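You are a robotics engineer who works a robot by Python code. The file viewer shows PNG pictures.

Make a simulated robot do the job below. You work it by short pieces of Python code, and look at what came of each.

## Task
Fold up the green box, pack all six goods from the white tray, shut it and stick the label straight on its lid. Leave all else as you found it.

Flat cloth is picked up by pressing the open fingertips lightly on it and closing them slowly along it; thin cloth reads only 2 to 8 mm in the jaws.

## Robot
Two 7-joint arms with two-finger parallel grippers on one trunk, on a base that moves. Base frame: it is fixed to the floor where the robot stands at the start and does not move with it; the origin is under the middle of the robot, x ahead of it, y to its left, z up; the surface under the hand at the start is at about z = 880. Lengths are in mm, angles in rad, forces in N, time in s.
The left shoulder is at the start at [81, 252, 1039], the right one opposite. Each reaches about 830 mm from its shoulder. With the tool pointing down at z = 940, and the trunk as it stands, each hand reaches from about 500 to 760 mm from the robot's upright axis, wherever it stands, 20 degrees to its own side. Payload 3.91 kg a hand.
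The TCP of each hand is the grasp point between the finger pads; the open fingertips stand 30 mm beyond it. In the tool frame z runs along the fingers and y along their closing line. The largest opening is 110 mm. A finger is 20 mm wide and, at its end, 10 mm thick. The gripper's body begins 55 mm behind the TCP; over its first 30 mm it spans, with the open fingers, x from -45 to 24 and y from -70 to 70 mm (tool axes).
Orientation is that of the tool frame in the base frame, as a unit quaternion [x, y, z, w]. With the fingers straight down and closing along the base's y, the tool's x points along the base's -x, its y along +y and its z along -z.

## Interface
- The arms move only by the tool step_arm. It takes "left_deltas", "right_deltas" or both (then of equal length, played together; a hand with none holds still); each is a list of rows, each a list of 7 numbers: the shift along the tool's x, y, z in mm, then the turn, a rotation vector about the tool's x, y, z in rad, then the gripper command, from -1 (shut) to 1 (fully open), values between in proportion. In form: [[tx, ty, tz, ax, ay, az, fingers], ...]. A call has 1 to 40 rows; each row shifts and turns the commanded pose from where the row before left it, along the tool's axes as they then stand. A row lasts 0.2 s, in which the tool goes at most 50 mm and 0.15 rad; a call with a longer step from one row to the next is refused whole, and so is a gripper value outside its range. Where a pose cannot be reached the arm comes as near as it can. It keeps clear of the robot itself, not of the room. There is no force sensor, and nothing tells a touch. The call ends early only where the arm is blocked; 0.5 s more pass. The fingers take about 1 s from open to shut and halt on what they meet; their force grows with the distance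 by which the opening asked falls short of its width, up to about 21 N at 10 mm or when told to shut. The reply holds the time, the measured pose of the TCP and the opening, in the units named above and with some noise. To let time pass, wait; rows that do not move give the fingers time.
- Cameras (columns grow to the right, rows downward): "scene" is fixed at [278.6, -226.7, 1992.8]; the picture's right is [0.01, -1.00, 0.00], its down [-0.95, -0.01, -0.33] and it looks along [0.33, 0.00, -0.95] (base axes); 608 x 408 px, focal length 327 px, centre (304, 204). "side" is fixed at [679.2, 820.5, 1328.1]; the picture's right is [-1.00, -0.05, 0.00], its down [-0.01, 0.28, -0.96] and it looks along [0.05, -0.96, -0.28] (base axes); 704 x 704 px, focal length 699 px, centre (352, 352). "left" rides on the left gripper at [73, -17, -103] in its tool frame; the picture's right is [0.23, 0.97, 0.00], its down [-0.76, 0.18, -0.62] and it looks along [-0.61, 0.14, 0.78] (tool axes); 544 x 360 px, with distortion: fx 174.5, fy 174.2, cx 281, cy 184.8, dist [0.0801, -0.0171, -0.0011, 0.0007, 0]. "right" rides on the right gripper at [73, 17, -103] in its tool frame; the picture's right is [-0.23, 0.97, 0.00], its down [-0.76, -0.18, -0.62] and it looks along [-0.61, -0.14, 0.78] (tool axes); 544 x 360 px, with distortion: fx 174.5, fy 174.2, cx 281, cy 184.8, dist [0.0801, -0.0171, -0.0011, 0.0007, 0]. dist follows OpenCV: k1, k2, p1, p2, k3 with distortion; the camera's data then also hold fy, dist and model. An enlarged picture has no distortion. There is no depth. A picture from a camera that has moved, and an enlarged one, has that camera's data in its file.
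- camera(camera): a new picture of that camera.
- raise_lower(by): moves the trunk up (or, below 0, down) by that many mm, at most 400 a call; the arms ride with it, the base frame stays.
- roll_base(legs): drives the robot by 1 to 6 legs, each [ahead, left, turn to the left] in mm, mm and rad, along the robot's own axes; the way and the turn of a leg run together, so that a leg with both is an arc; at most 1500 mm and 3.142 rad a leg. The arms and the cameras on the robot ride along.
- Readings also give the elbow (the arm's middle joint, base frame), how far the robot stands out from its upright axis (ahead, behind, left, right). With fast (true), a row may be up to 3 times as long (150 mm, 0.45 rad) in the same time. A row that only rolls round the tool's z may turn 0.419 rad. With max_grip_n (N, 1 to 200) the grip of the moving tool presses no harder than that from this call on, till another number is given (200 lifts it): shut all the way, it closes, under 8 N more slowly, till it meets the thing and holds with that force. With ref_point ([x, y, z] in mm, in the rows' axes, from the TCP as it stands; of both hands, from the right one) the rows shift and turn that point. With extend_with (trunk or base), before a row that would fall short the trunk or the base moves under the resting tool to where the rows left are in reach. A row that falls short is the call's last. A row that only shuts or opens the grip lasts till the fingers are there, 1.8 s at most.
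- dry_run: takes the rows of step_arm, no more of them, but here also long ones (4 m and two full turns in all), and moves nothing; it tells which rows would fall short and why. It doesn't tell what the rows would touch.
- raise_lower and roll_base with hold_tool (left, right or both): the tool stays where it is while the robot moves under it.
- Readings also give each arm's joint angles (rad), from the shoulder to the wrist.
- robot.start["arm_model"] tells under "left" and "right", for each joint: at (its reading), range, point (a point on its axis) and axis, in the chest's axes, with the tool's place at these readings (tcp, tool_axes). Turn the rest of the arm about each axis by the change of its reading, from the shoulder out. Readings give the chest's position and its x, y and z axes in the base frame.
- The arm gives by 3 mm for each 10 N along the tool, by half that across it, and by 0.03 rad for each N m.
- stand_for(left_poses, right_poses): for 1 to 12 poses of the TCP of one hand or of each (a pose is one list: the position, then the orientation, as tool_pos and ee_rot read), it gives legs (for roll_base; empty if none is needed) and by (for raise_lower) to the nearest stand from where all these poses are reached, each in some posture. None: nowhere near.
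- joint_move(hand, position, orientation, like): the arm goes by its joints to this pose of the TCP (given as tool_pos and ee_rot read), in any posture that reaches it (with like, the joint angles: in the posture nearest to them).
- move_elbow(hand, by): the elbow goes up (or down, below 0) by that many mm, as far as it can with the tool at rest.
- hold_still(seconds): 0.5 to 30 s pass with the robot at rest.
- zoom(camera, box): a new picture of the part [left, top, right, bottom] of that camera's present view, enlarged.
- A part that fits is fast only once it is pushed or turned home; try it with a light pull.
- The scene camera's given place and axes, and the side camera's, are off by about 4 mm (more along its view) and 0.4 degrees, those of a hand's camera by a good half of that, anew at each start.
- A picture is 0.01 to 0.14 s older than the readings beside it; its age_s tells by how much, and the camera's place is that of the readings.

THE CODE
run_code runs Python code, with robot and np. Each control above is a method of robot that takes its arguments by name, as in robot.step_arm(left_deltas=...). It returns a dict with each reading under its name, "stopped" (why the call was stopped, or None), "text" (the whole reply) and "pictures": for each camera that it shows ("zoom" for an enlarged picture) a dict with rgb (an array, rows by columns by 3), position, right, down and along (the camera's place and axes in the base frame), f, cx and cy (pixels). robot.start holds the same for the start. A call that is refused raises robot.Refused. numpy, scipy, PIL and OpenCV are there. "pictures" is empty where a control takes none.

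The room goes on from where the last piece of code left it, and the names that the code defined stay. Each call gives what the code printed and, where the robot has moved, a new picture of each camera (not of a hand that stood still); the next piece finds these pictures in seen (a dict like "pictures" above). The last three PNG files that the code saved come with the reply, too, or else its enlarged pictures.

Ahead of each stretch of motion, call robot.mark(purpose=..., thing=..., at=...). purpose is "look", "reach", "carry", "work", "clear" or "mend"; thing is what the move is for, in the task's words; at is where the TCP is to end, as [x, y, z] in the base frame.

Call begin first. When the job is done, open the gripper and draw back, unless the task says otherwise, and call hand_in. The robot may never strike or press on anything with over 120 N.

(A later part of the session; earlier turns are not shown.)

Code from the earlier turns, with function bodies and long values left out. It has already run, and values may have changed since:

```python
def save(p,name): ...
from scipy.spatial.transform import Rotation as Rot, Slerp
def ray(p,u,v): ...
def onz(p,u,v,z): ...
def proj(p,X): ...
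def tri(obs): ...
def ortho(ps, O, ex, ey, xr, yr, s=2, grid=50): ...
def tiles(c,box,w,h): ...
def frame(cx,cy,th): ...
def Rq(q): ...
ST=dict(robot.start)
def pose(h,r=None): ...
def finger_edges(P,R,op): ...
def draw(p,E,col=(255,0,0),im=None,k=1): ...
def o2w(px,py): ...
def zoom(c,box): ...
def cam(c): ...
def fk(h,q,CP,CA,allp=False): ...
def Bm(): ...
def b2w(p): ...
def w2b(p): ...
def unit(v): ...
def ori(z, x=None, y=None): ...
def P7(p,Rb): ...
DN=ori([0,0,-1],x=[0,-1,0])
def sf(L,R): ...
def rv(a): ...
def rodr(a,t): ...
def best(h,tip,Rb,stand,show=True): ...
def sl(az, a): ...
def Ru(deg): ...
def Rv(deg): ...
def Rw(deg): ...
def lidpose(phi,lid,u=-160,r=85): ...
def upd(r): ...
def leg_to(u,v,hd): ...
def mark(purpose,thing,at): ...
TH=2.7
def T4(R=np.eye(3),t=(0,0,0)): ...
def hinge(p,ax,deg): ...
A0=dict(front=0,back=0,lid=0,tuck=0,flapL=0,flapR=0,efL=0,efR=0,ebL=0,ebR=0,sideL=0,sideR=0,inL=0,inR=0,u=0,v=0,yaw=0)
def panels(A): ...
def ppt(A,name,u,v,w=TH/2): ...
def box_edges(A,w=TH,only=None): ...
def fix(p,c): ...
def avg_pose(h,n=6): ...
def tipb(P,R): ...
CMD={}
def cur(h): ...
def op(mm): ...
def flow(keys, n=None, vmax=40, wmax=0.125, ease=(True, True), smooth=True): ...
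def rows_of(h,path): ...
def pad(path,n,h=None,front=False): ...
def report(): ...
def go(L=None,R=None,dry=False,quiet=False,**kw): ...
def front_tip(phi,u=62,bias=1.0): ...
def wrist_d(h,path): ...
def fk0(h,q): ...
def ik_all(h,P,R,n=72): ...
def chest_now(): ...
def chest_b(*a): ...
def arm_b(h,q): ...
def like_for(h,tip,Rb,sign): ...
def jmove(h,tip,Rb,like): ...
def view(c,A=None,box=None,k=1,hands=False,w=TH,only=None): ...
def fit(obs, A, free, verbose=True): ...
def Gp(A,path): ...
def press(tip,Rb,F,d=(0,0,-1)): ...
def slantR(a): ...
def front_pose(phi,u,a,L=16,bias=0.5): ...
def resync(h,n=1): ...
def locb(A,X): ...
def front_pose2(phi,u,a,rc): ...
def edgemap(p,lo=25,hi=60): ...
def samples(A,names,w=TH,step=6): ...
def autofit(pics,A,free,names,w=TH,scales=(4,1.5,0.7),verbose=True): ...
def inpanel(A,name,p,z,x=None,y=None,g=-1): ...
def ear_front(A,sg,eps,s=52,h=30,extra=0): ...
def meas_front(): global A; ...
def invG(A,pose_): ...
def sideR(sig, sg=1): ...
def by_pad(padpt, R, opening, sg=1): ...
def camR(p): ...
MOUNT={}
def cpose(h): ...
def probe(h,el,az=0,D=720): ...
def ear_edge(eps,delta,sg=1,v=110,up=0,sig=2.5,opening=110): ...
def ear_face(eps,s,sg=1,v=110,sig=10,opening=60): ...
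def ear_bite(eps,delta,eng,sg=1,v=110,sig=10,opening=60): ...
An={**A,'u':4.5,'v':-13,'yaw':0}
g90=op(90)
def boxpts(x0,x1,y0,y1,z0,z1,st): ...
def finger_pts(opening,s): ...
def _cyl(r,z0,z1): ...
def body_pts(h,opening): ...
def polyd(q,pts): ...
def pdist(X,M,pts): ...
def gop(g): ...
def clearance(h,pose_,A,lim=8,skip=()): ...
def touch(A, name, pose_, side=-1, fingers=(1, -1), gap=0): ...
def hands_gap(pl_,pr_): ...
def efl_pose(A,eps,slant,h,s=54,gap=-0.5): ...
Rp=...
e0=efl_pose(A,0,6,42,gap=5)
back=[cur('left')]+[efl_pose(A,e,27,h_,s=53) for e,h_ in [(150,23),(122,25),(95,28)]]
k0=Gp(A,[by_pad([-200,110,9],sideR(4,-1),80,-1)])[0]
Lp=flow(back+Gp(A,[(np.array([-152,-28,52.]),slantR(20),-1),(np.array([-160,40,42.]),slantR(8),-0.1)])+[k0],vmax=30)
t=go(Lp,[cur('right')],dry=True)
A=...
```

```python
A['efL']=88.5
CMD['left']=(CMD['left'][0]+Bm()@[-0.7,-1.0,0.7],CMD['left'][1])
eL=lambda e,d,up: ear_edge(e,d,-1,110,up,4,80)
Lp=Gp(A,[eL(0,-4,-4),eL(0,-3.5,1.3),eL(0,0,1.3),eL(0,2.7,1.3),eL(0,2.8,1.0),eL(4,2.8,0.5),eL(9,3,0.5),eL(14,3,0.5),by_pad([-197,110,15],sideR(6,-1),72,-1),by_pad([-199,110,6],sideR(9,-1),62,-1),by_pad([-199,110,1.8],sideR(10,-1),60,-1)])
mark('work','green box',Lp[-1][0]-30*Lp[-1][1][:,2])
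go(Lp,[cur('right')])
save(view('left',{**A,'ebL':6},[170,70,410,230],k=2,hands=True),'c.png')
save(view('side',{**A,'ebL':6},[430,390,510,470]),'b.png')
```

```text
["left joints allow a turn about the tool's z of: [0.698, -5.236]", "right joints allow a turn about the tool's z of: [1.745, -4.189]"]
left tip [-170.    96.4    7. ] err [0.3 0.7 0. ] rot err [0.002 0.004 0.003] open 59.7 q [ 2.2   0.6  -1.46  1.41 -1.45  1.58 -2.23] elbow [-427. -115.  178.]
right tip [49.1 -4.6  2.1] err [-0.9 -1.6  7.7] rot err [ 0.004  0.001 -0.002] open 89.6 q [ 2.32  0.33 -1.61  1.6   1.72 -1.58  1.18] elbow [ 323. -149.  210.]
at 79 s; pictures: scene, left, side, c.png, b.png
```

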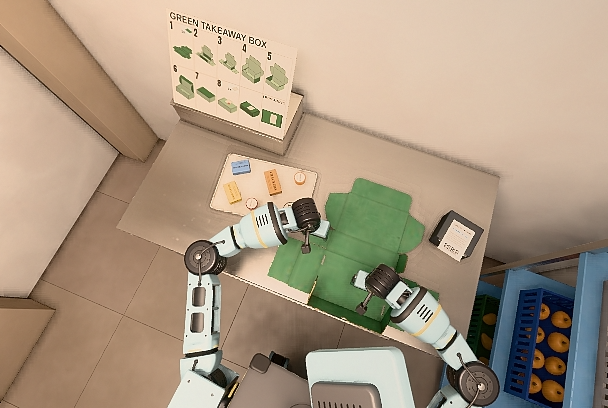

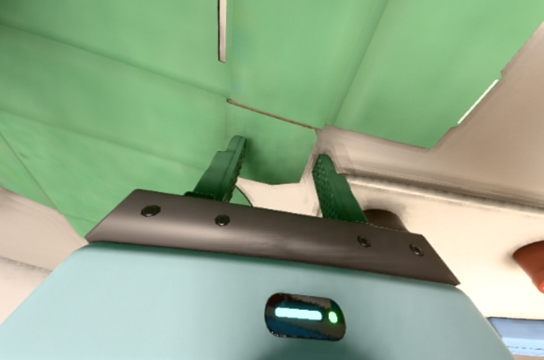

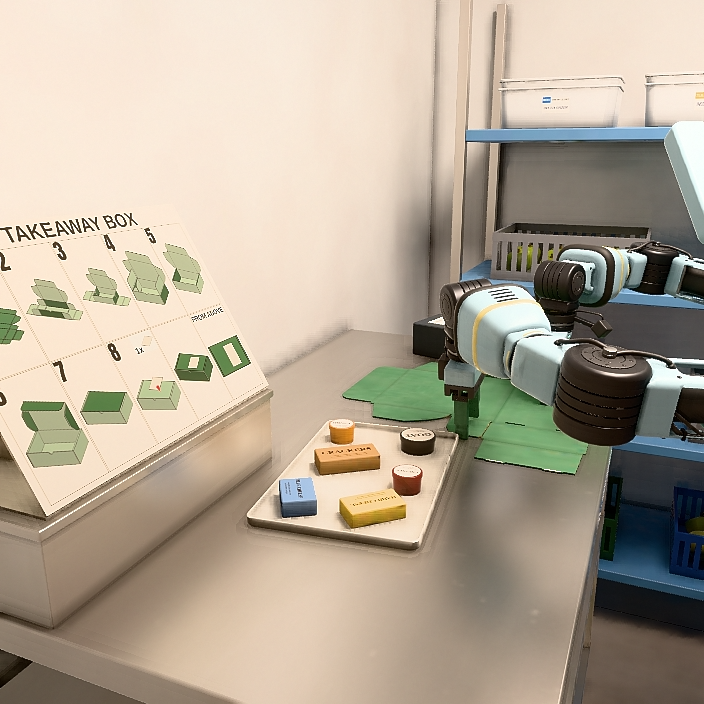

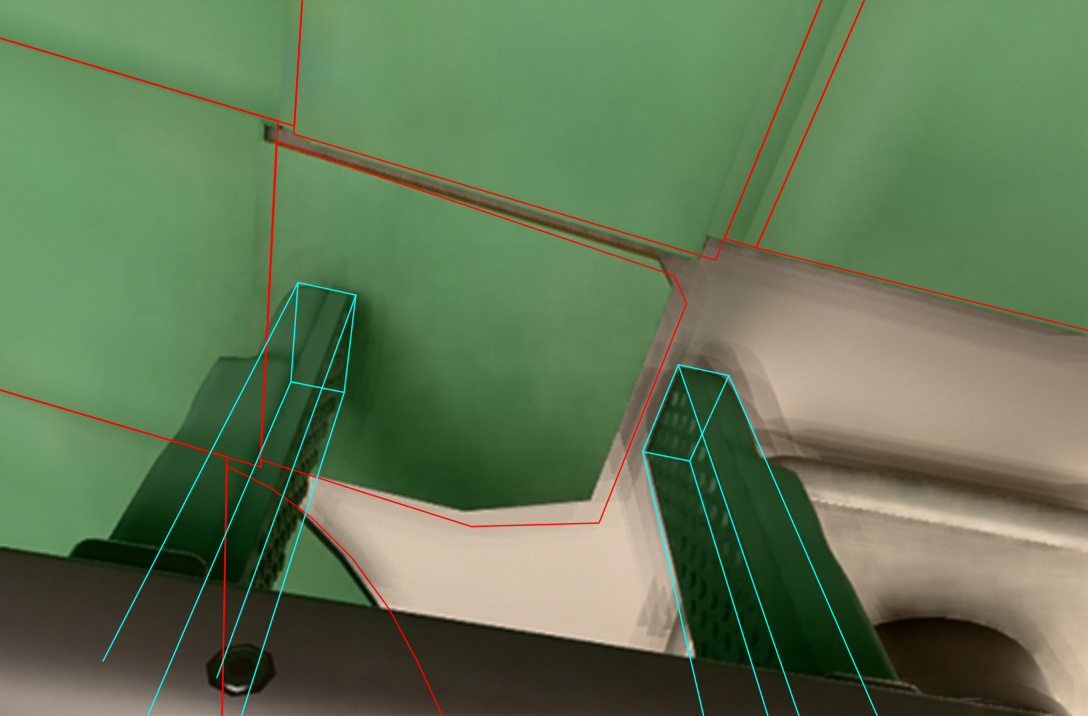

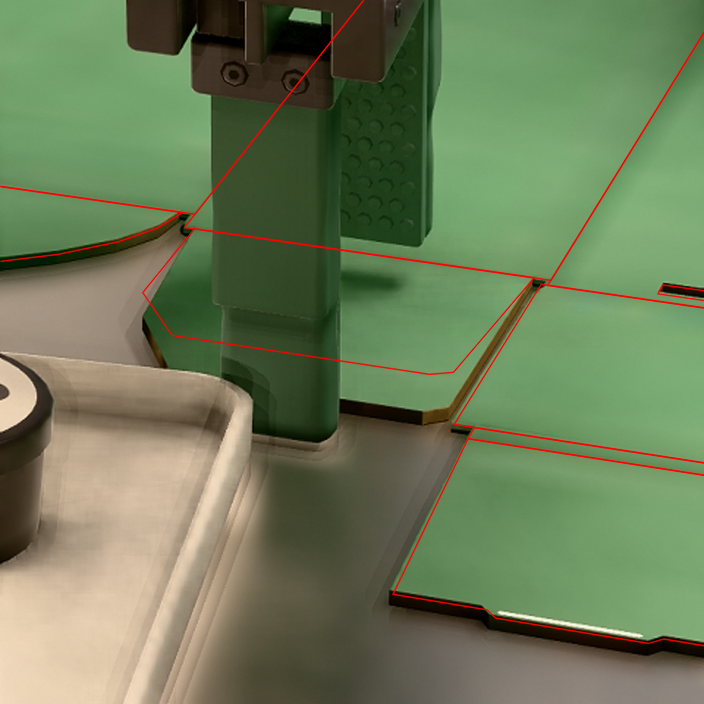

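```python
pz=zoom('scene',[265,165,460,345])
A=autofit([pz],A,['u','v','yaw'],['tuck','flapL','flapR','inR','slotR-1','slotL-1','inL'])
Lp=Gp(A,[by_pad([-199,110,1.0],sideR(6,-1),72,-1),eL(0,-3.5,1.3),eL(0,-3,1.4),eL(0,0,1.4),eL(0,2.9,1.4),eL(0,3,1.0),eL(4,3,0.6),eL(10,3.1,0.6),eL(17,3.3,0.7),eL(24,3.5,0.9),eL(30,3.5,1.2),eL(35,3.5,1.5)])
mark('work','green box',Lp[-1][0]-30*Lp[-1][1][:,2])
go(Lp,[cur('right')])
save(view('left',{**A,'ebL':35},[170,70,410,230],k=2,hands=True),'c.png')
save(view('side',{**A,'ebL':35},[430,370,510,450]),'b.png')
```

```text
{'u': 0.0, 'v': -12.7, 'yaw': 0.1} inliers 0.44
["left joints allow a turn about the tool's z of: [0.698, -5.236]", "right joints allow a turn about the tool's z of: [1.745, -4.189]"]
left tip [-138.9   98.6   41.3] err [ 0.9  1.6 -1. ] rot err [0.004 0.001 0.003] open 79.8 q [ 2.28  0.46 -1.47  1.31 -1.46  1.69 -2.18] elbow [-381.  -96.  207.]
right tip [49.1 -4.6  2.1] err [-0.9 -1.6  7.7] rot err [ 0.004  0.001 -0.002] open 89.6 q [ 2.32  0.33 -1.6   1.6   1.72 -1.58  1.18] elbow [ 323. -149.  210.]
at 82 s; pictures: scene, left, side, c.png, b.png
```

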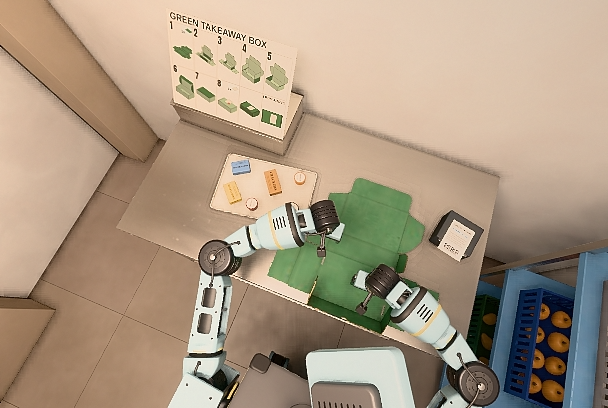

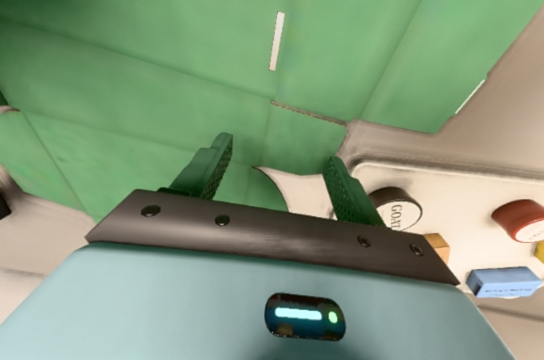

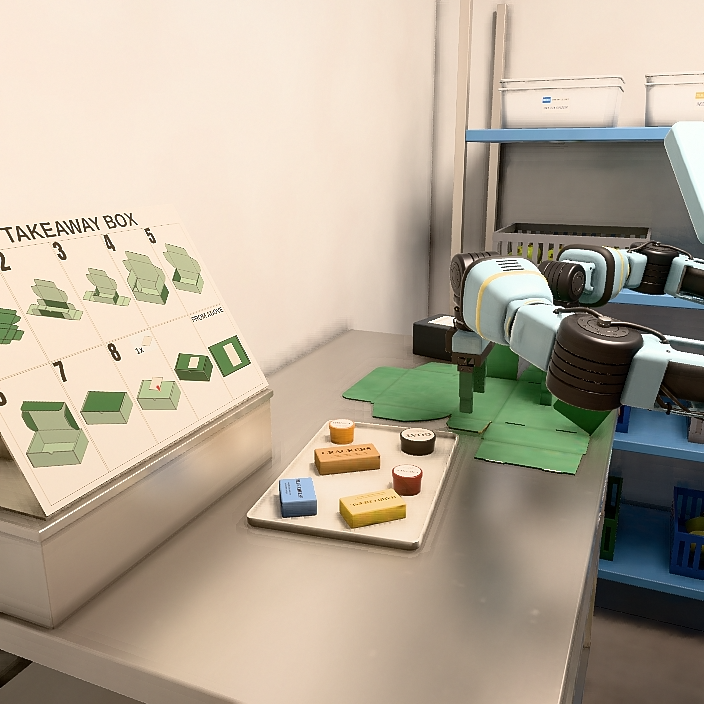

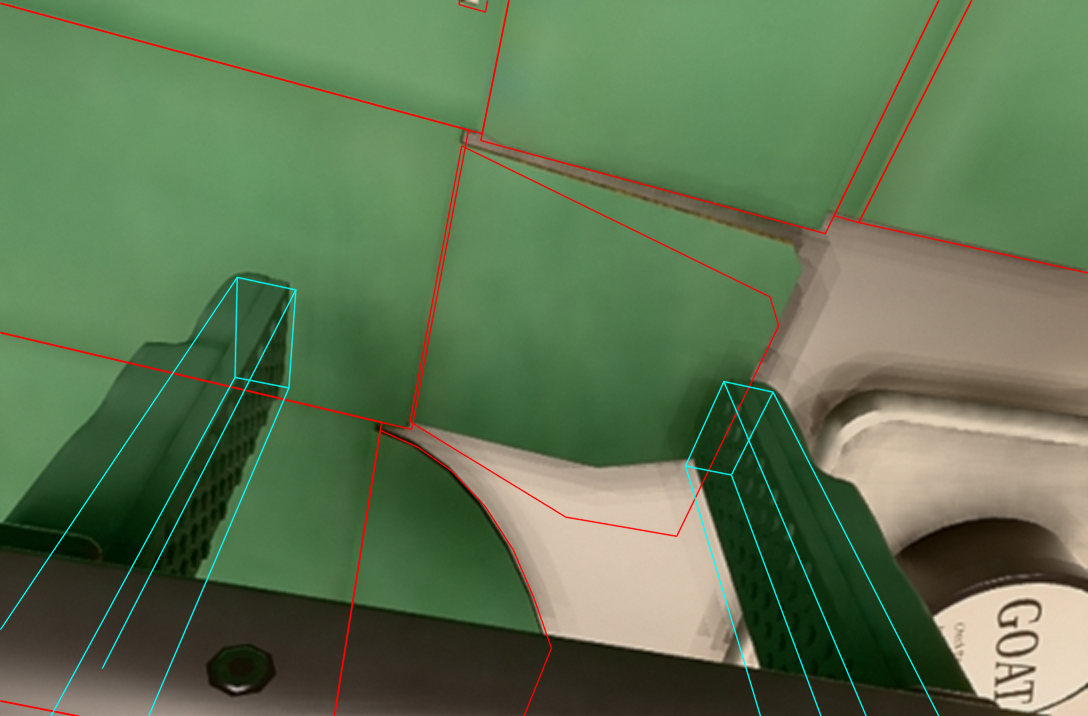

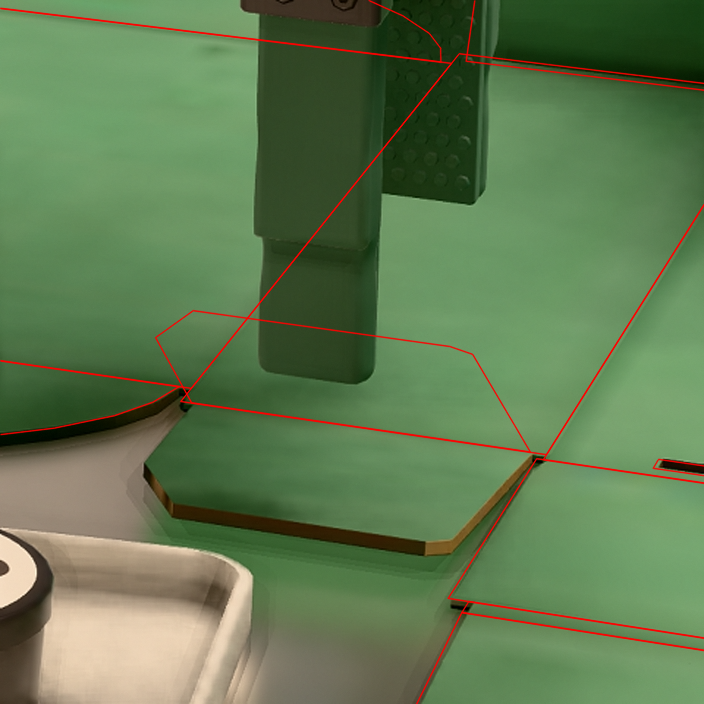

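```python
ps=zoom('side',[430,370,510,450])
A=fit([(ps,425,541,'ebL',-195,86,TH),(ps,173,505,'ebL',-195,134.5,TH),(ps,145,465,'ebL',-170,147,TH)],{**A,'ebL':6},['ebL'])
e_=A['ebL'];eng=74.5*np.sin(np.radians(e_))-1.7
appr=flow([cur('left')]+Gp(A,[by_pad([-200,110,26],sideR(7,-1),68,-1),by_pad([-200,110,8],sideR(10,-1),60,-1),by_pad([-199,110,1.8],sideR(10,-1),60,-1)]),n=6,ease=(True,False))
lift=Gp(A,[ear_bite(e,d,n_,-1) for e,d,n_ in [(e_,0,eng),(e_,2,eng),(e_+4,2.3,eng),(18,2.6,eng),(27,3,eng),(36,3,eng+.3),(46,3,eng+.8),(56,2.5,9),(66,1.5,13)]])
overp=Gp(A,[ear_face(e,s,-1,opening=o,sig=sg_) for e,s,o,sg_ in [(80,58,55,10),(95,55,50,10),(110,54,45,10),(125,54,45,10),(140,54,45,10),(153,54,45,9),(164,54,45,8),(171,54,45,7)]])
print([hands_gap(p,cur('right')) for p in overp],clearance('left',overp[-1],{**A,'ebL':171}))
t=go(appr+lift+overp,[cur('right')],dry=True)
if 'every row' in t:
    mark('work','green box',overp[-1][0]-30*overp[-1][1][:,2])
    go(appr+lift,[cur('right')])
    ps=zoom('side',[430,350,530,450]);save(draw(ps,box_edges({**A,'ebL':66})),'b.png')
```

```text
{'ebL': 6.7} res [0.4 1.2 1.4]
[83.0, 73.0, 66.0, 58.0, 54.0, 44.0, 33.0, 26.0] {'f+:back': 6.6, 'f+:ebL': -0.8}
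left 23 rows, max 15.9 0.03
right 23 rows, max 0.0 0.0
every row is in reach
["left joints allow a turn about the tool's z of: [0.698, -5.236]", "right joints allow a turn about the tool's z of: [1.745, -4.189]"]
left tip [-119.2   99.2   58.8] err [ 0.7  2.2 -1.1] rot err [0.005 0.007 0.004] open 60.0 q [ 2.29  0.46 -1.43  1.3  -1.41  1.65 -2.18] elbow [-379.  -99.  204.]
right tip [49.  -4.5  2.1] err [-1.  -1.5  7.7] rot err [ 0.004  0.001 -0.002] open 89.6 q [ 2.32  0.33 -1.61  1.6   1.72 -1.58  1.18] elbow [ 323. -149.  210.]
at 85 s; pictures: scene, left, side, b.png
```

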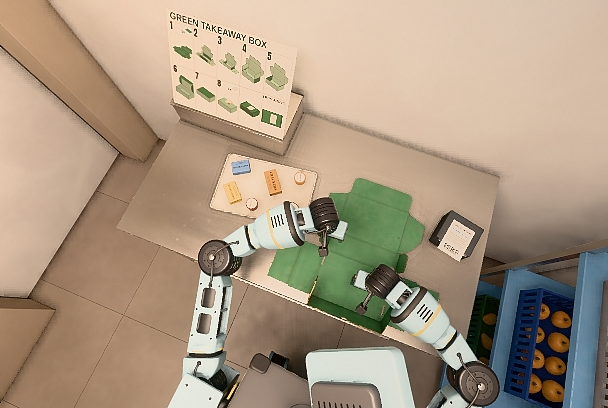

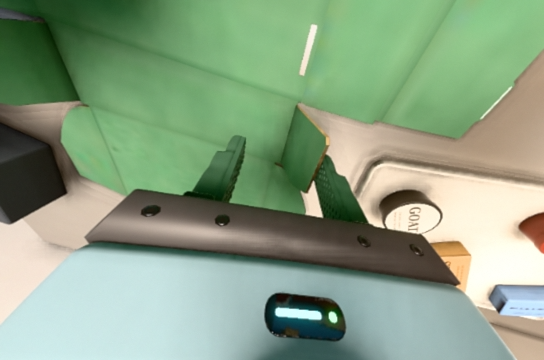

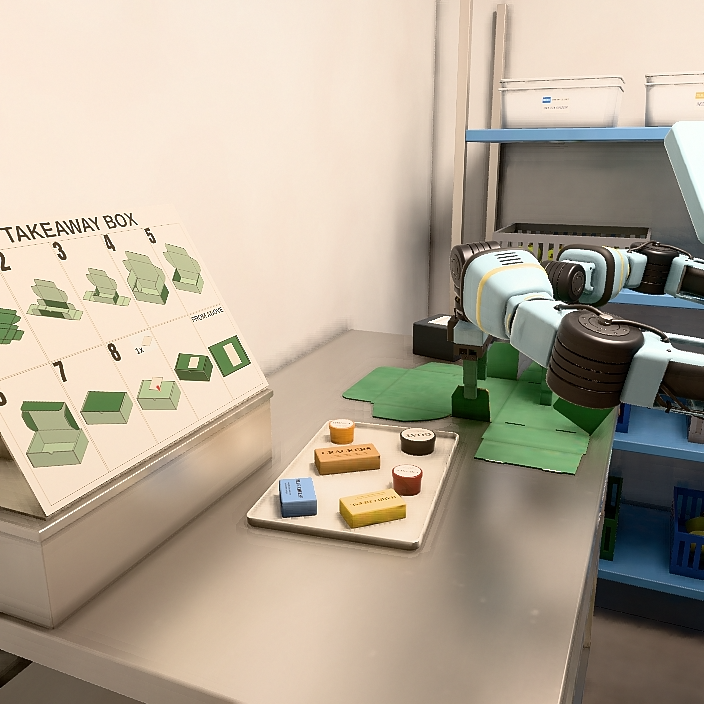

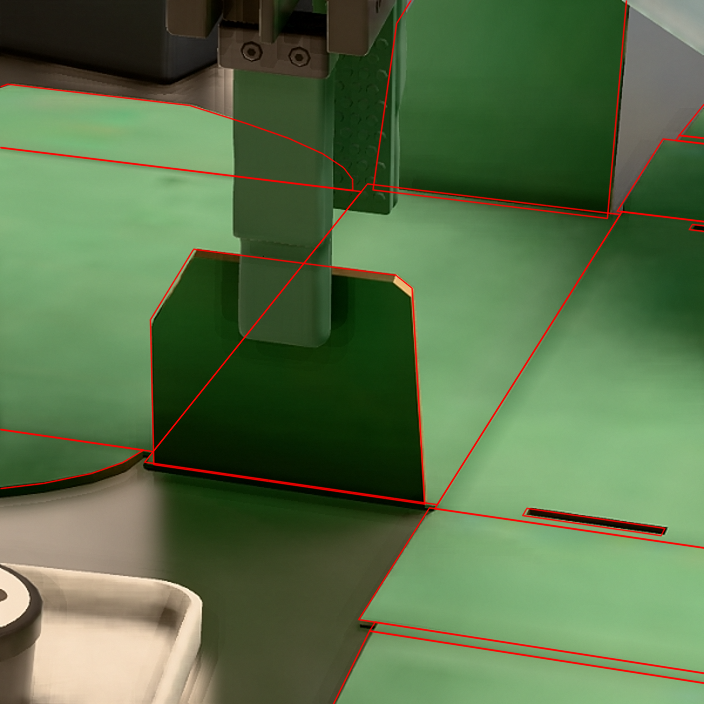

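```python
go(overp,[cur('right')],quiet=True)
upd(robot.hold_still(seconds=1.5))
save(view('side',{**A,'ebL':171},[440,350,540,450]),'b.png')
def tiltv(sig): return Ru(sig)@DN   # >0: pointing away from the robot
pin0=np.array([-120.5,79+38.3,1.35+36.9])
Lp=flow([cur('left')]+Gp(A,[ear_face(150,54,-1,opening=45,sig=7),ear_face(122,52,-1,v=112,opening=45,sig=4),(np.array([-101,115,44.]),tiltv(-10),op(40)),(pin0,tiltv(-16),op(24))]),vmax=22,wmax=0.08)
t=go(Lp,[cur('right')],dry=True)
if 'every row' in t:
    mark('reach','green box',Lp[-1][0]-30*Lp[-1][1][:,2])
    go(Lp,[cur('right')])
    pz=zoom('scene',[265,165,460,345])
    A=autofit([pz],A,['u','v','yaw'],['tuck','flapL','flapR','inR','slotR-1','slotL-1','inL'])
    A['ebL']=89
    save(view('left',A,[170,70,410,230],k=2,hands=True),'c.png')
    save(view('side',A,[430,350,530,450],hands=True),'a.png')
```

```text
["left joints allow a turn about the tool's z of: [0.873, -5.411]", "right joints allow a turn about the tool's z of: [1.745, -4.189]"]
left 8 rows, max 19.6 0.074
right 8 rows, max 0.0 0.0
every row is in reach
["left joints allow a turn about the tool's z of: [0.524, -5.411]", "right joints allow a turn about the tool's z of: [1.745, -4.189]"]
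left tip [-118.4  104.9   37.3] err [ 2.4  0.6 -1. ] rot err [0.001 0.003 0.001] open 23.7 q [ 2.27  0.18 -1.5   0.78 -1.37  1.93 -2.4 ] elbow [-289.  -87.  202.]
right tip [49.  -4.4  2.1] err [-1.  -1.4  7.7] rot err [ 0.004  0.001 -0.002] open 89.6 q [ 2.32  0.33 -1.61  1.6   1.72 -1.58  1.18] elbow [ 323. -149.  210.]
{'u': 0.1, 'v': -12.6, 'yaw': 0.1} inliers 0.34
at 91 s; pictures: scene, left, side, b.png, c.png, a.png
```

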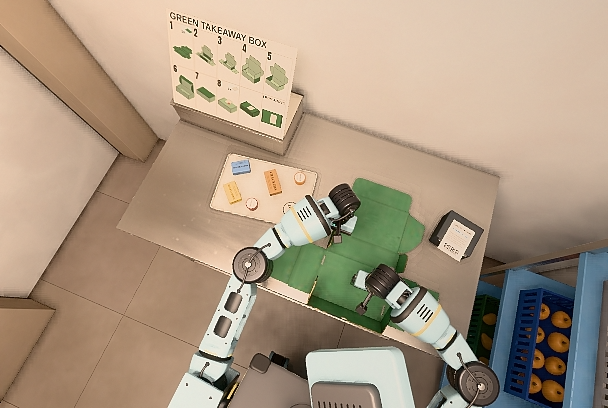

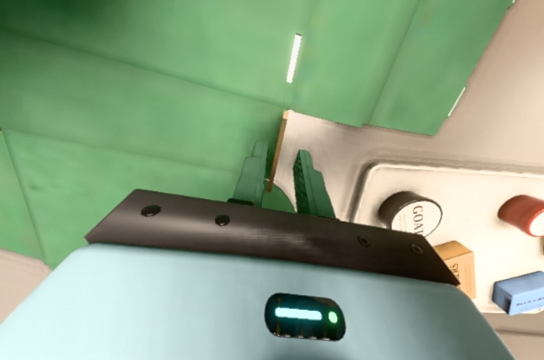

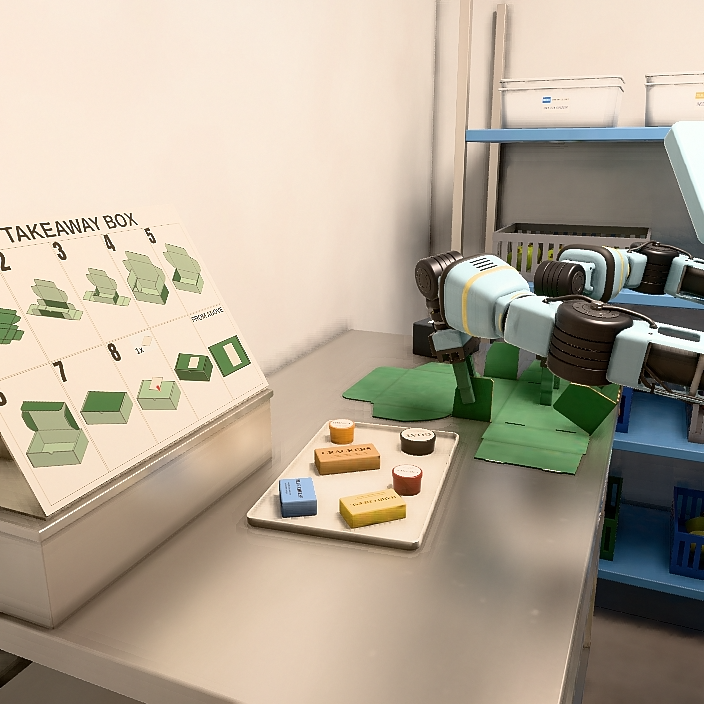

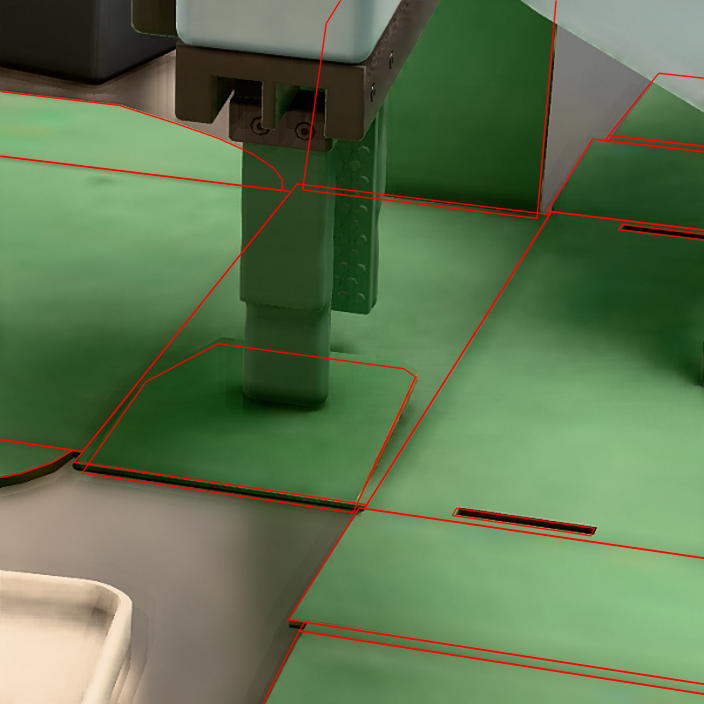

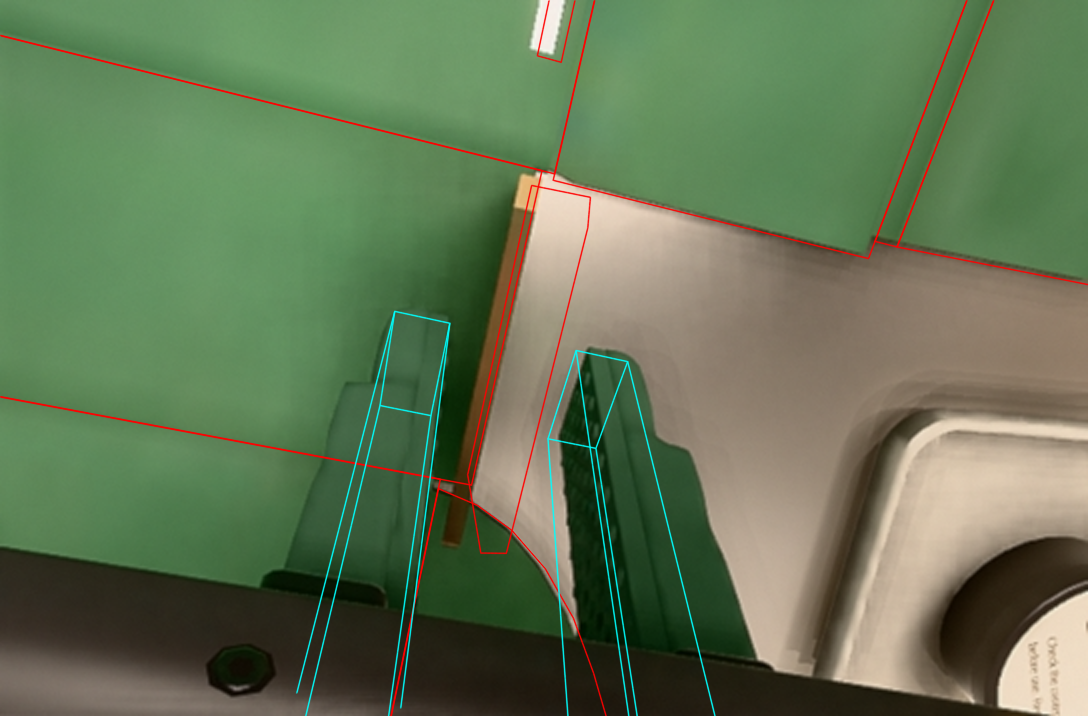

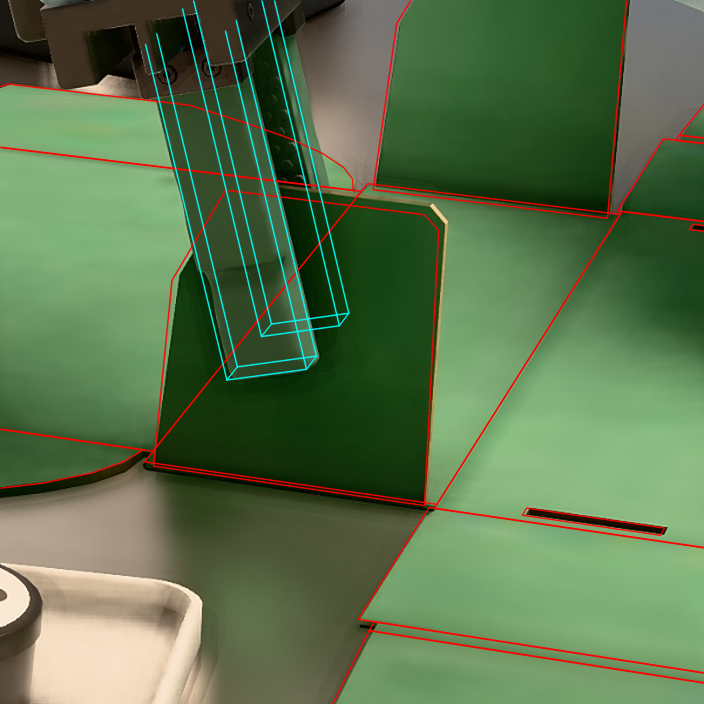

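```python
CMD['left']=(CMD['left'][0]+Bm()@[1.4,0.8,-0.6],CMD['left'][1])
def hold_back(phi,rho=-36,g=-1,s=55.2,h=43.5):
    R=tiltv(phi+rho);c=np.array([-120.5,79,1.35])+Ru(phi)@[0,h,s];return c+19*R[:,2],R,g
p0=Gp(A,[hold_back(0,-16)])[0]
Lp=[(p0[0],p0[1],op(24)),p0,p0,p0]+Gp(A,[hold_back(p,r_) for p,r_ in [(2,-17.5),(6,-20.5),(11,-24),(16,-27.5),(21,-31),(26,-34),(31,-36),(38,-36),(45,-36),(52,-36),(59,-36),(65,-36),(68,-36)]])
print(wrist_d('left',Lp),clearance('left',Lp[-1],{**A,'back':68,'ebL':90},10),hands_gap(Lp[-1],cur('right')),clearance('right',cur('right'),{**A,'back':68},20))
t=go(Lp+Gp(A,[hold_back(p) for p in (75,81,86)]),[cur('right')],dry=True)
if 'every row' in t:
    mark('work','green box',Lp[-1][0]-30*Lp[-1][1][:,2])
    go(Lp,[cur('right')],max_grip_n=10)
    B={**A,'back':68,'ebL':90}
    save(view('side',B,[400,230,650,480],hands=True),'a.png')
    save(view('scene',B,[265,165,460,345],k=2),'b.png')
```

```text
[615. 615. 615. 615. 612. 605. 596. 587. 577. 565. 550. 520. 489. 458. 428. 402. 390.] {'f+:ebL': -1.4, 'f-:ebL': -1.4} 57.0 {'f+:floor': -1.0, 'f+:table': -5.6, 'f-:floor': -1.0, 'f-:ebR': 18.0, 'f-:sideR': 19.1, 'f-:table': -5.6}
left 20 rows, max 9.9 0.122
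right 20 rows, max 0.0 0.0
every row is in reach
["left joints allow a turn about the tool's z of: [1.396, -4.887]", "right joints allow a turn about the tool's z of: [1.745, -4.189]"]
left tip [-121.    43.7   48.5] err [-0.5  2.4  2.3] rot err [ 0.01  -0.     0.005] open 2.7 q [ 2.43  0.59 -1.64  2.03 -1.9   1.52 -1.61] elbow [-427. -122.  232.]
right tip [46.9 -4.7  3.4] err [-3.1 -1.7  9. ] rot err [ 0.006 -0.001  0.012] open 89.6 q [ 2.33  0.33 -1.61  1.6   1.73 -1.58  1.17] elbow [ 321. -147.  211.]
at 96 s; pictures: scene, left, side, a.png, b.png
```

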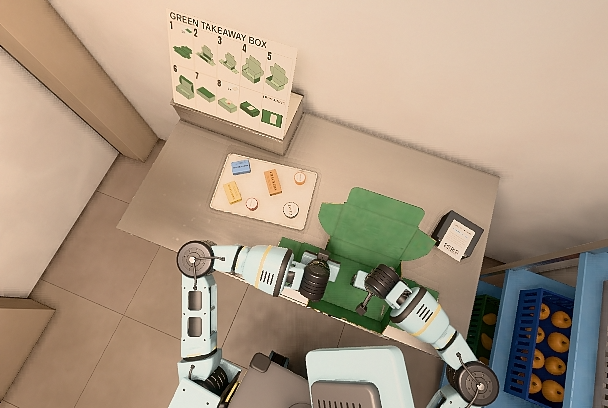

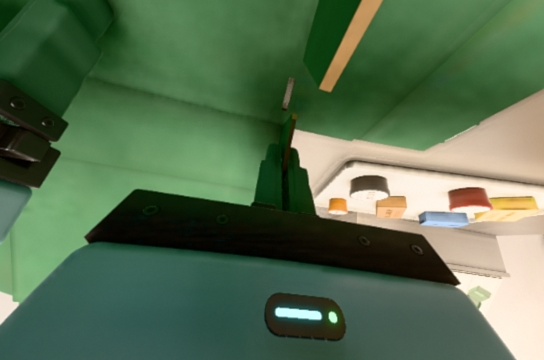

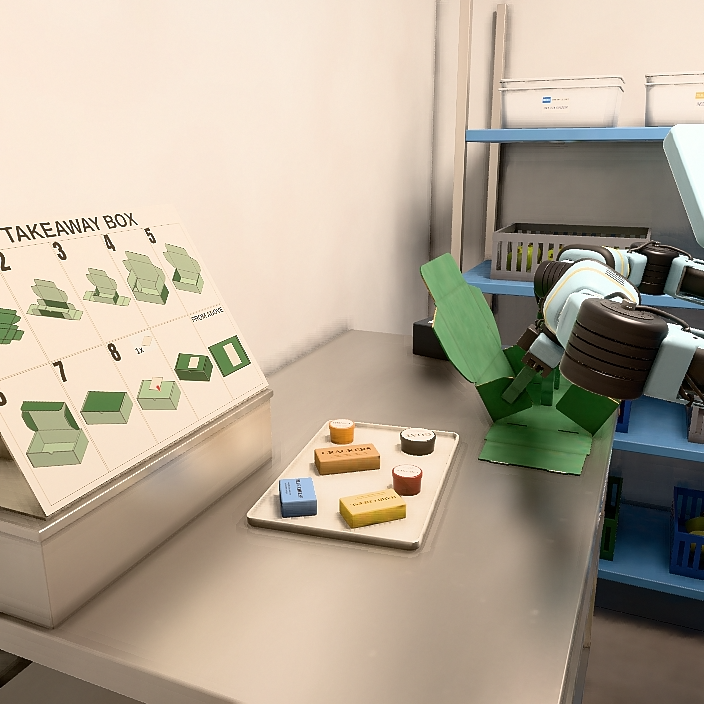

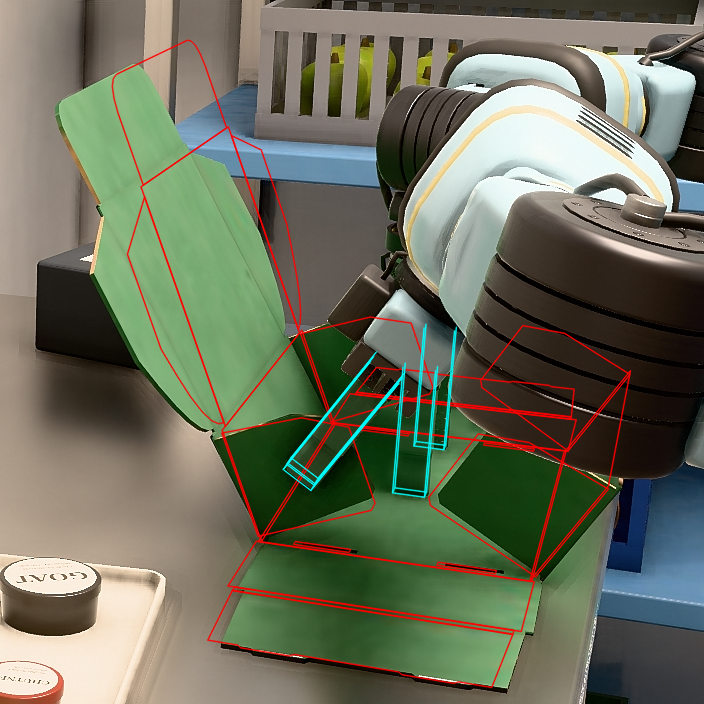

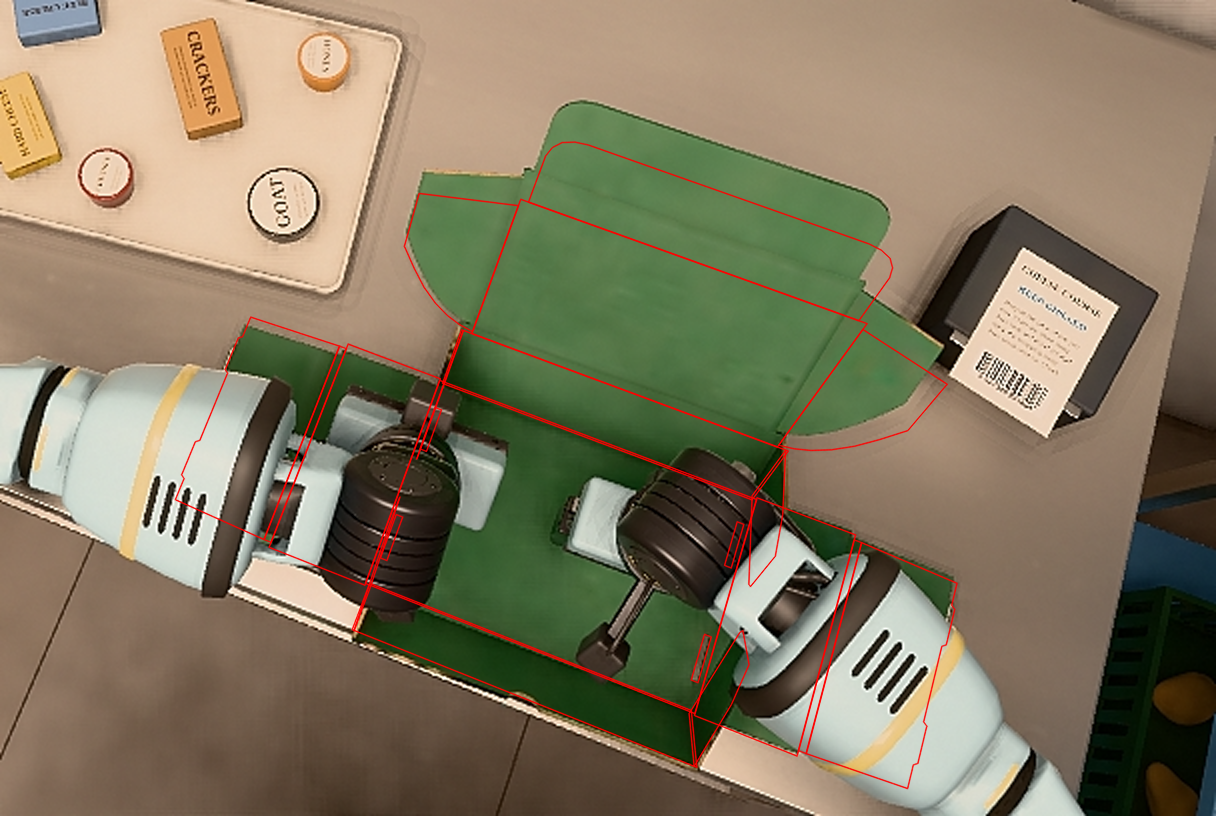

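```python
def pics_std(): return zoom('scene',[265,165,460,345]),zoom('side',[400,230,650,480])
pz,ps=pics_std()
A={**A,'back':65,'lid':-3,'ebL':90,'yaw':1.0,'v':-13}
A=autofit([pz,ps],A,['u','v','yaw'],['inL','sideL','inR','sideR'])
A=autofit([ps],A,['back','front'],['ebL','efL'],w=0)
A=autofit([pz,ps],A,['lid','tuck'],['tuck','flapL','flapR'])
ps2=zoom('side',[470,340,630,460])
save(draw(pz,box_edges(A),k=2),'b.png')
save(view('side',A,[470,330,630,490],hands=True,w=0),'a.png')
```

```text
{'u': -0.4, 'v': -14.5, 'yaw': 1.3} inliers 0.28
{'back': 60.2, 'front': 58.4} inliers 0.73
{'lid': 0.2, 'tuck': -4.2} inliers 0.48
at 96 s; pictures: b.png, a.png
```

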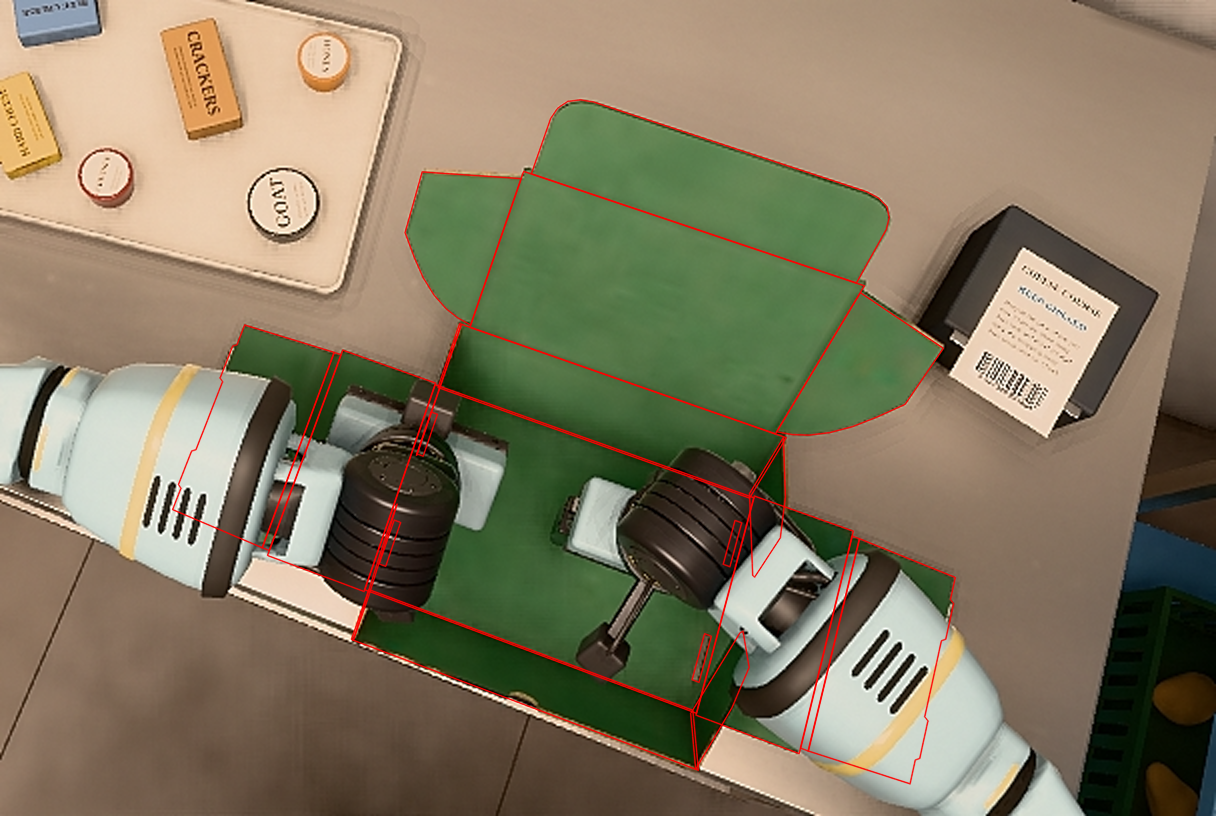

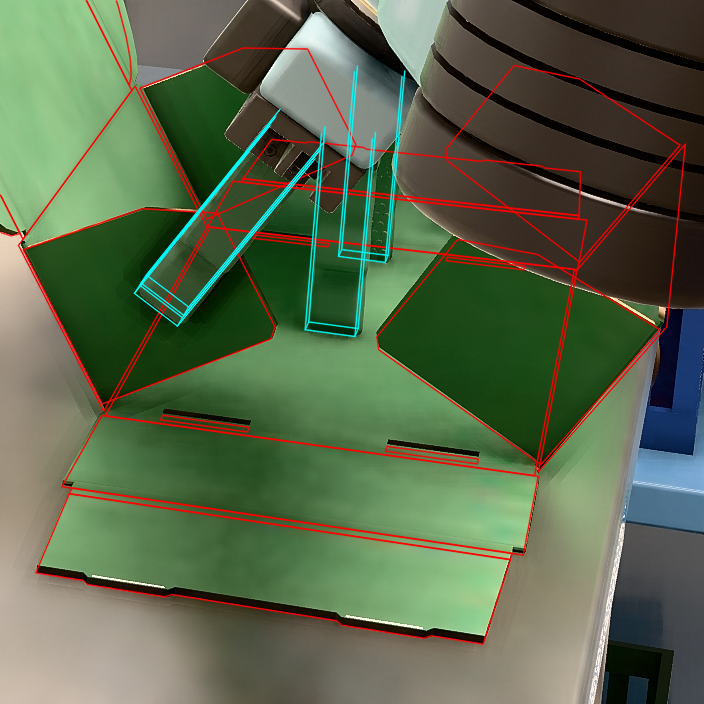

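```python
def hold_back2(phi,rho,h=39.9,s=57.4,g=-1):
    R=tiltv(phi+rho);c=np.array([-120.5,79,1.35])+Ru(phi)@[0,h,s];return c+22*R[:,2],R,g
Lp=[cur('left')]+Gp(A,[hold_back2(p,r_) for p,r_ in [(61,-29),(63,-31),(66,-33.5),(69,-36),(72,-38.5),(74.5,-40.5),(76,-42)]])
for p in Lp: print(p[0].round(1),end=' ')
print(clearance('left',Lp[-1],{**A,'back':76},12))
mark('work','green box',Lp[-1][0]-30*Lp[-1][1][:,2])
go(Lp,[cur('right')],max_grip_n=6)
pz,ps=pics_std()
A=autofit([pz,ps],A,['u','v','yaw'],['inL','sideL','inR','sideR'])
A=autofit([ps],{**A,'back':74},['back','front'],['ebL','efL'],w=0)
save(view('side',A,[470,330,630,490],hands=True,w=0),'a.png')
```

```text
[-120.5   41.3   46.2] [-122.2   42.6   45.4] [-122.2   40.5   44.3] [-122.1   37.5   42.6] [-122.    34.5   40.7] [-122.    31.7   38.7] [-121.9   29.5   36.9] [-121.9   28.1   35.7] {'f+:ebL': -1.4, 'f-:ebL': -1.4}
["left joints allow a turn about the tool's z of: [1.571, -4.712]", "right joints allow a turn about the tool's z of: [1.745, -4.189]"]
left tip [-119.8   29.1   37.9] err [2.1 1.  2.2] rot err [ 0.015 -0.006 -0.001] open 3.2 q [ 2.42  0.6  -1.66  2.1  -1.96  1.53 -1.52] elbow [-425. -124.  228.]
right tip [46.9 -4.7  3.4] err [-3.1 -1.7  9. ] rot err [ 0.006 -0.001  0.012] open 89.6 q [ 2.33  0.33 -1.61  1.6   1.73 -1.58  1.17] elbow [ 321. -147.  211.]
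{'u': -0.8, 'v': -14.6, 'yaw': 1.3} inliers 0.29
{'back': 72.6, 'front': 58.6} inliers 0.64
at 98 s; pictures: scene, left, side, a.png
```

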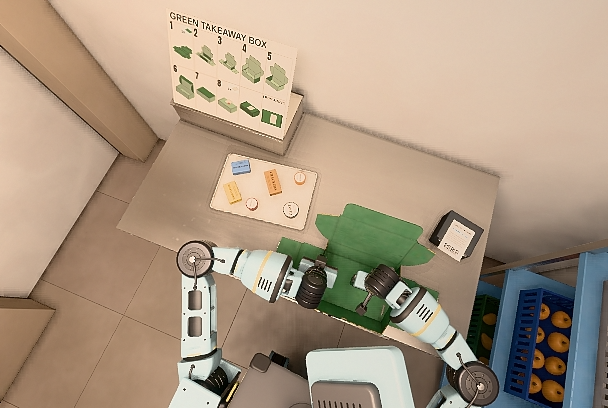

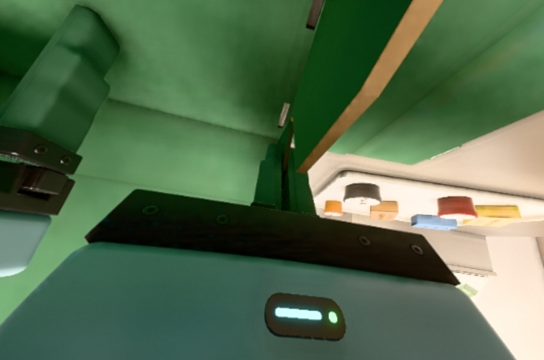

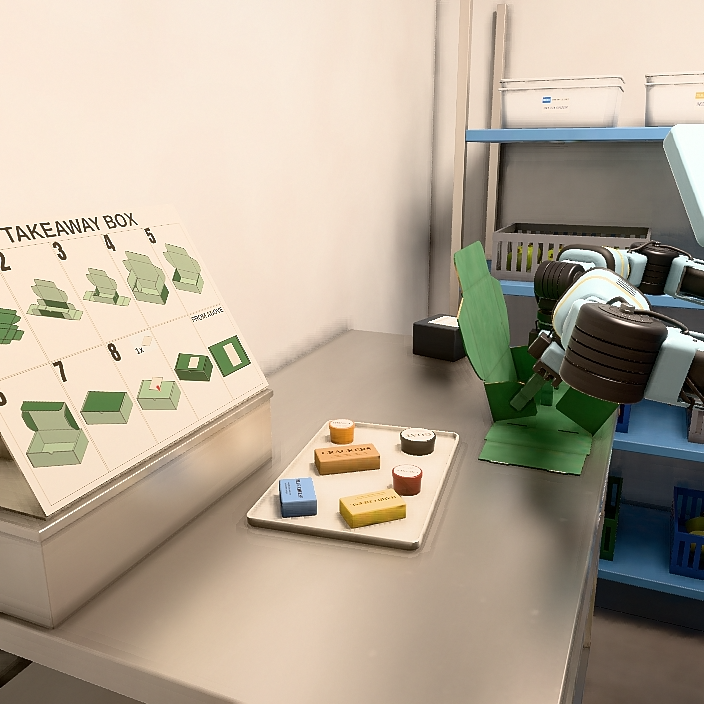

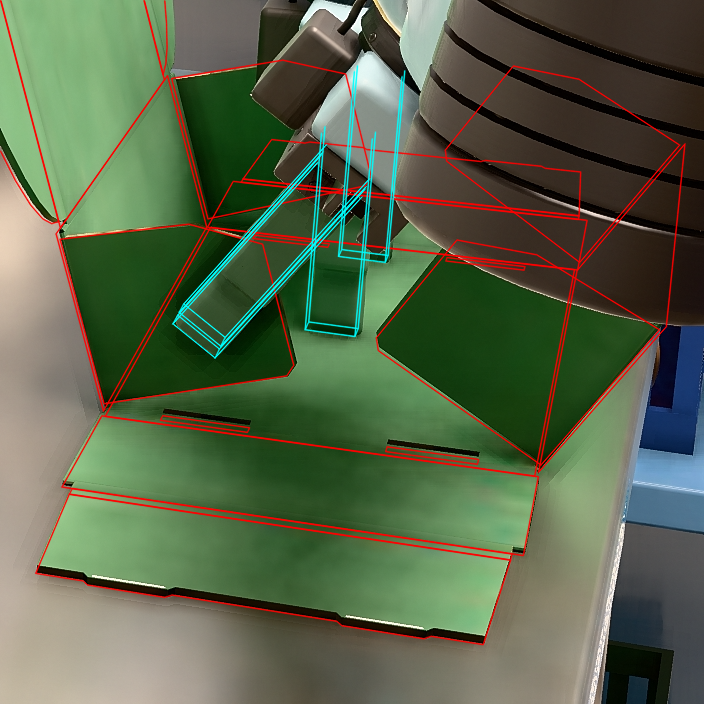

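```python
_panels=panels
A0.update(liftL=0,liftR=0,pitch=0)
def panels(A):
    A={**A0,**A};G=T4(Rw(A['yaw']),[A['u'],A['v'],0])
    ang=np.arctan2(A['liftL']-A['liftR'],246.6);X=T4(rodr([0,1,0],ang)@Ru(A['pitch']),[0,0,(A['liftL']+A['liftR'])/2+79*abs(np.sin(np.radians(A['pitch'])))])
    D=G@X@np.linalg.inv(G)
    return {n:(D@M,p) for n,(M,p) in _panels(A).items()}
ps=zoom('side',[470,330,630,490]);pz=zoom('scene',[265,165,460,345])
B=autofit([ps],{**A,'liftL':2.5,'back':74,'sideL':-1.5},['liftL','back','front','sideL'],['ebL','efL','inL','sideL'],w=1.35)
save(draw(ps,box_edges(B)),'a.png')
def mean_tip(h):
    t1,R1=tipb(*pose(h));t2=arm_b(h,ST[h+'_joint angles'])[2]
    p=robot.camera(camera=h)['pictures'][h];R=camR(p)@MOUNT[h][1].T;s=1 if h=='right' else -1
    t3,R3=tipb(p['position']-R@[73,17*s,-103],R)
    return (t1+t2+t3)/3,Rot.from_matrix([R1,R3]).mean().as_matrix()
tm,Rm=mean_tip('left');print(tm,cur('left')[0])
M=panels(B)['back'][0];TE=np.linalg.inv(M)@T4(Rm,tm);print(TE)
for ph in (84,86,88):
    X=panels({**B,'liftL':0,'back':ph})['back'][0]@TE
    print(ph,X[:3,3].round(1),np.degrees(np.arctan2(X[1,2],-X[2,2])).round(1),'corner',locb(B,(X@[24,0,-85,1])[:3]).round(1),clearance('left',(X[:3,3],X[:3,:3],op(3)),{**B,'liftL':0,'back':ph,'front':ph},10))
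```

```text
{'liftL': 0.2, 'back': 72.8, 'front': 58.3, 'sideL': 0.5} inliers 0.64
[-120.615   29.088   38.839] [-121.901   28.114   35.712]
[[   0.001   -1.       0.009 -118.811]
 [  -0.788   -0.006   -0.615  105.005]
 [   0.615   -0.006   -0.788   43.633]
 [   0.       0.       0.       1.   ]]
84 [-120.5   22.5   31.6] 46.0 corner [-119.5  -38.2   73.4] {'f+:efL': 0.7, 'f+:ebL': -1.3, 'f-:efL': 3.3, 'f-:ebL': 1.5, 'body:front': 3.9, 'body:efL': 0.4}
86 [-120.5   21.4   30.2] 48.0 corner [-119.5  -40.6   69.2] {'f+:efL': -1.3, 'f+:ebL': -1.3, 'f-:efL': 2.9, 'f-:ebL': 1.5, 'body:front': 7.9, 'body:efL': 0.5}
88 [-120.4   20.5   28.8] 50.0 corner [-119.5  -42.9   65. ] {'f+:efL': -1.3, 'f+:ebL': -1.3, 'f-:efL': 2.4, 'f-:ebL': 1.5, 'body:efL': 0.4}
at 98 s; pictures: a.png
```

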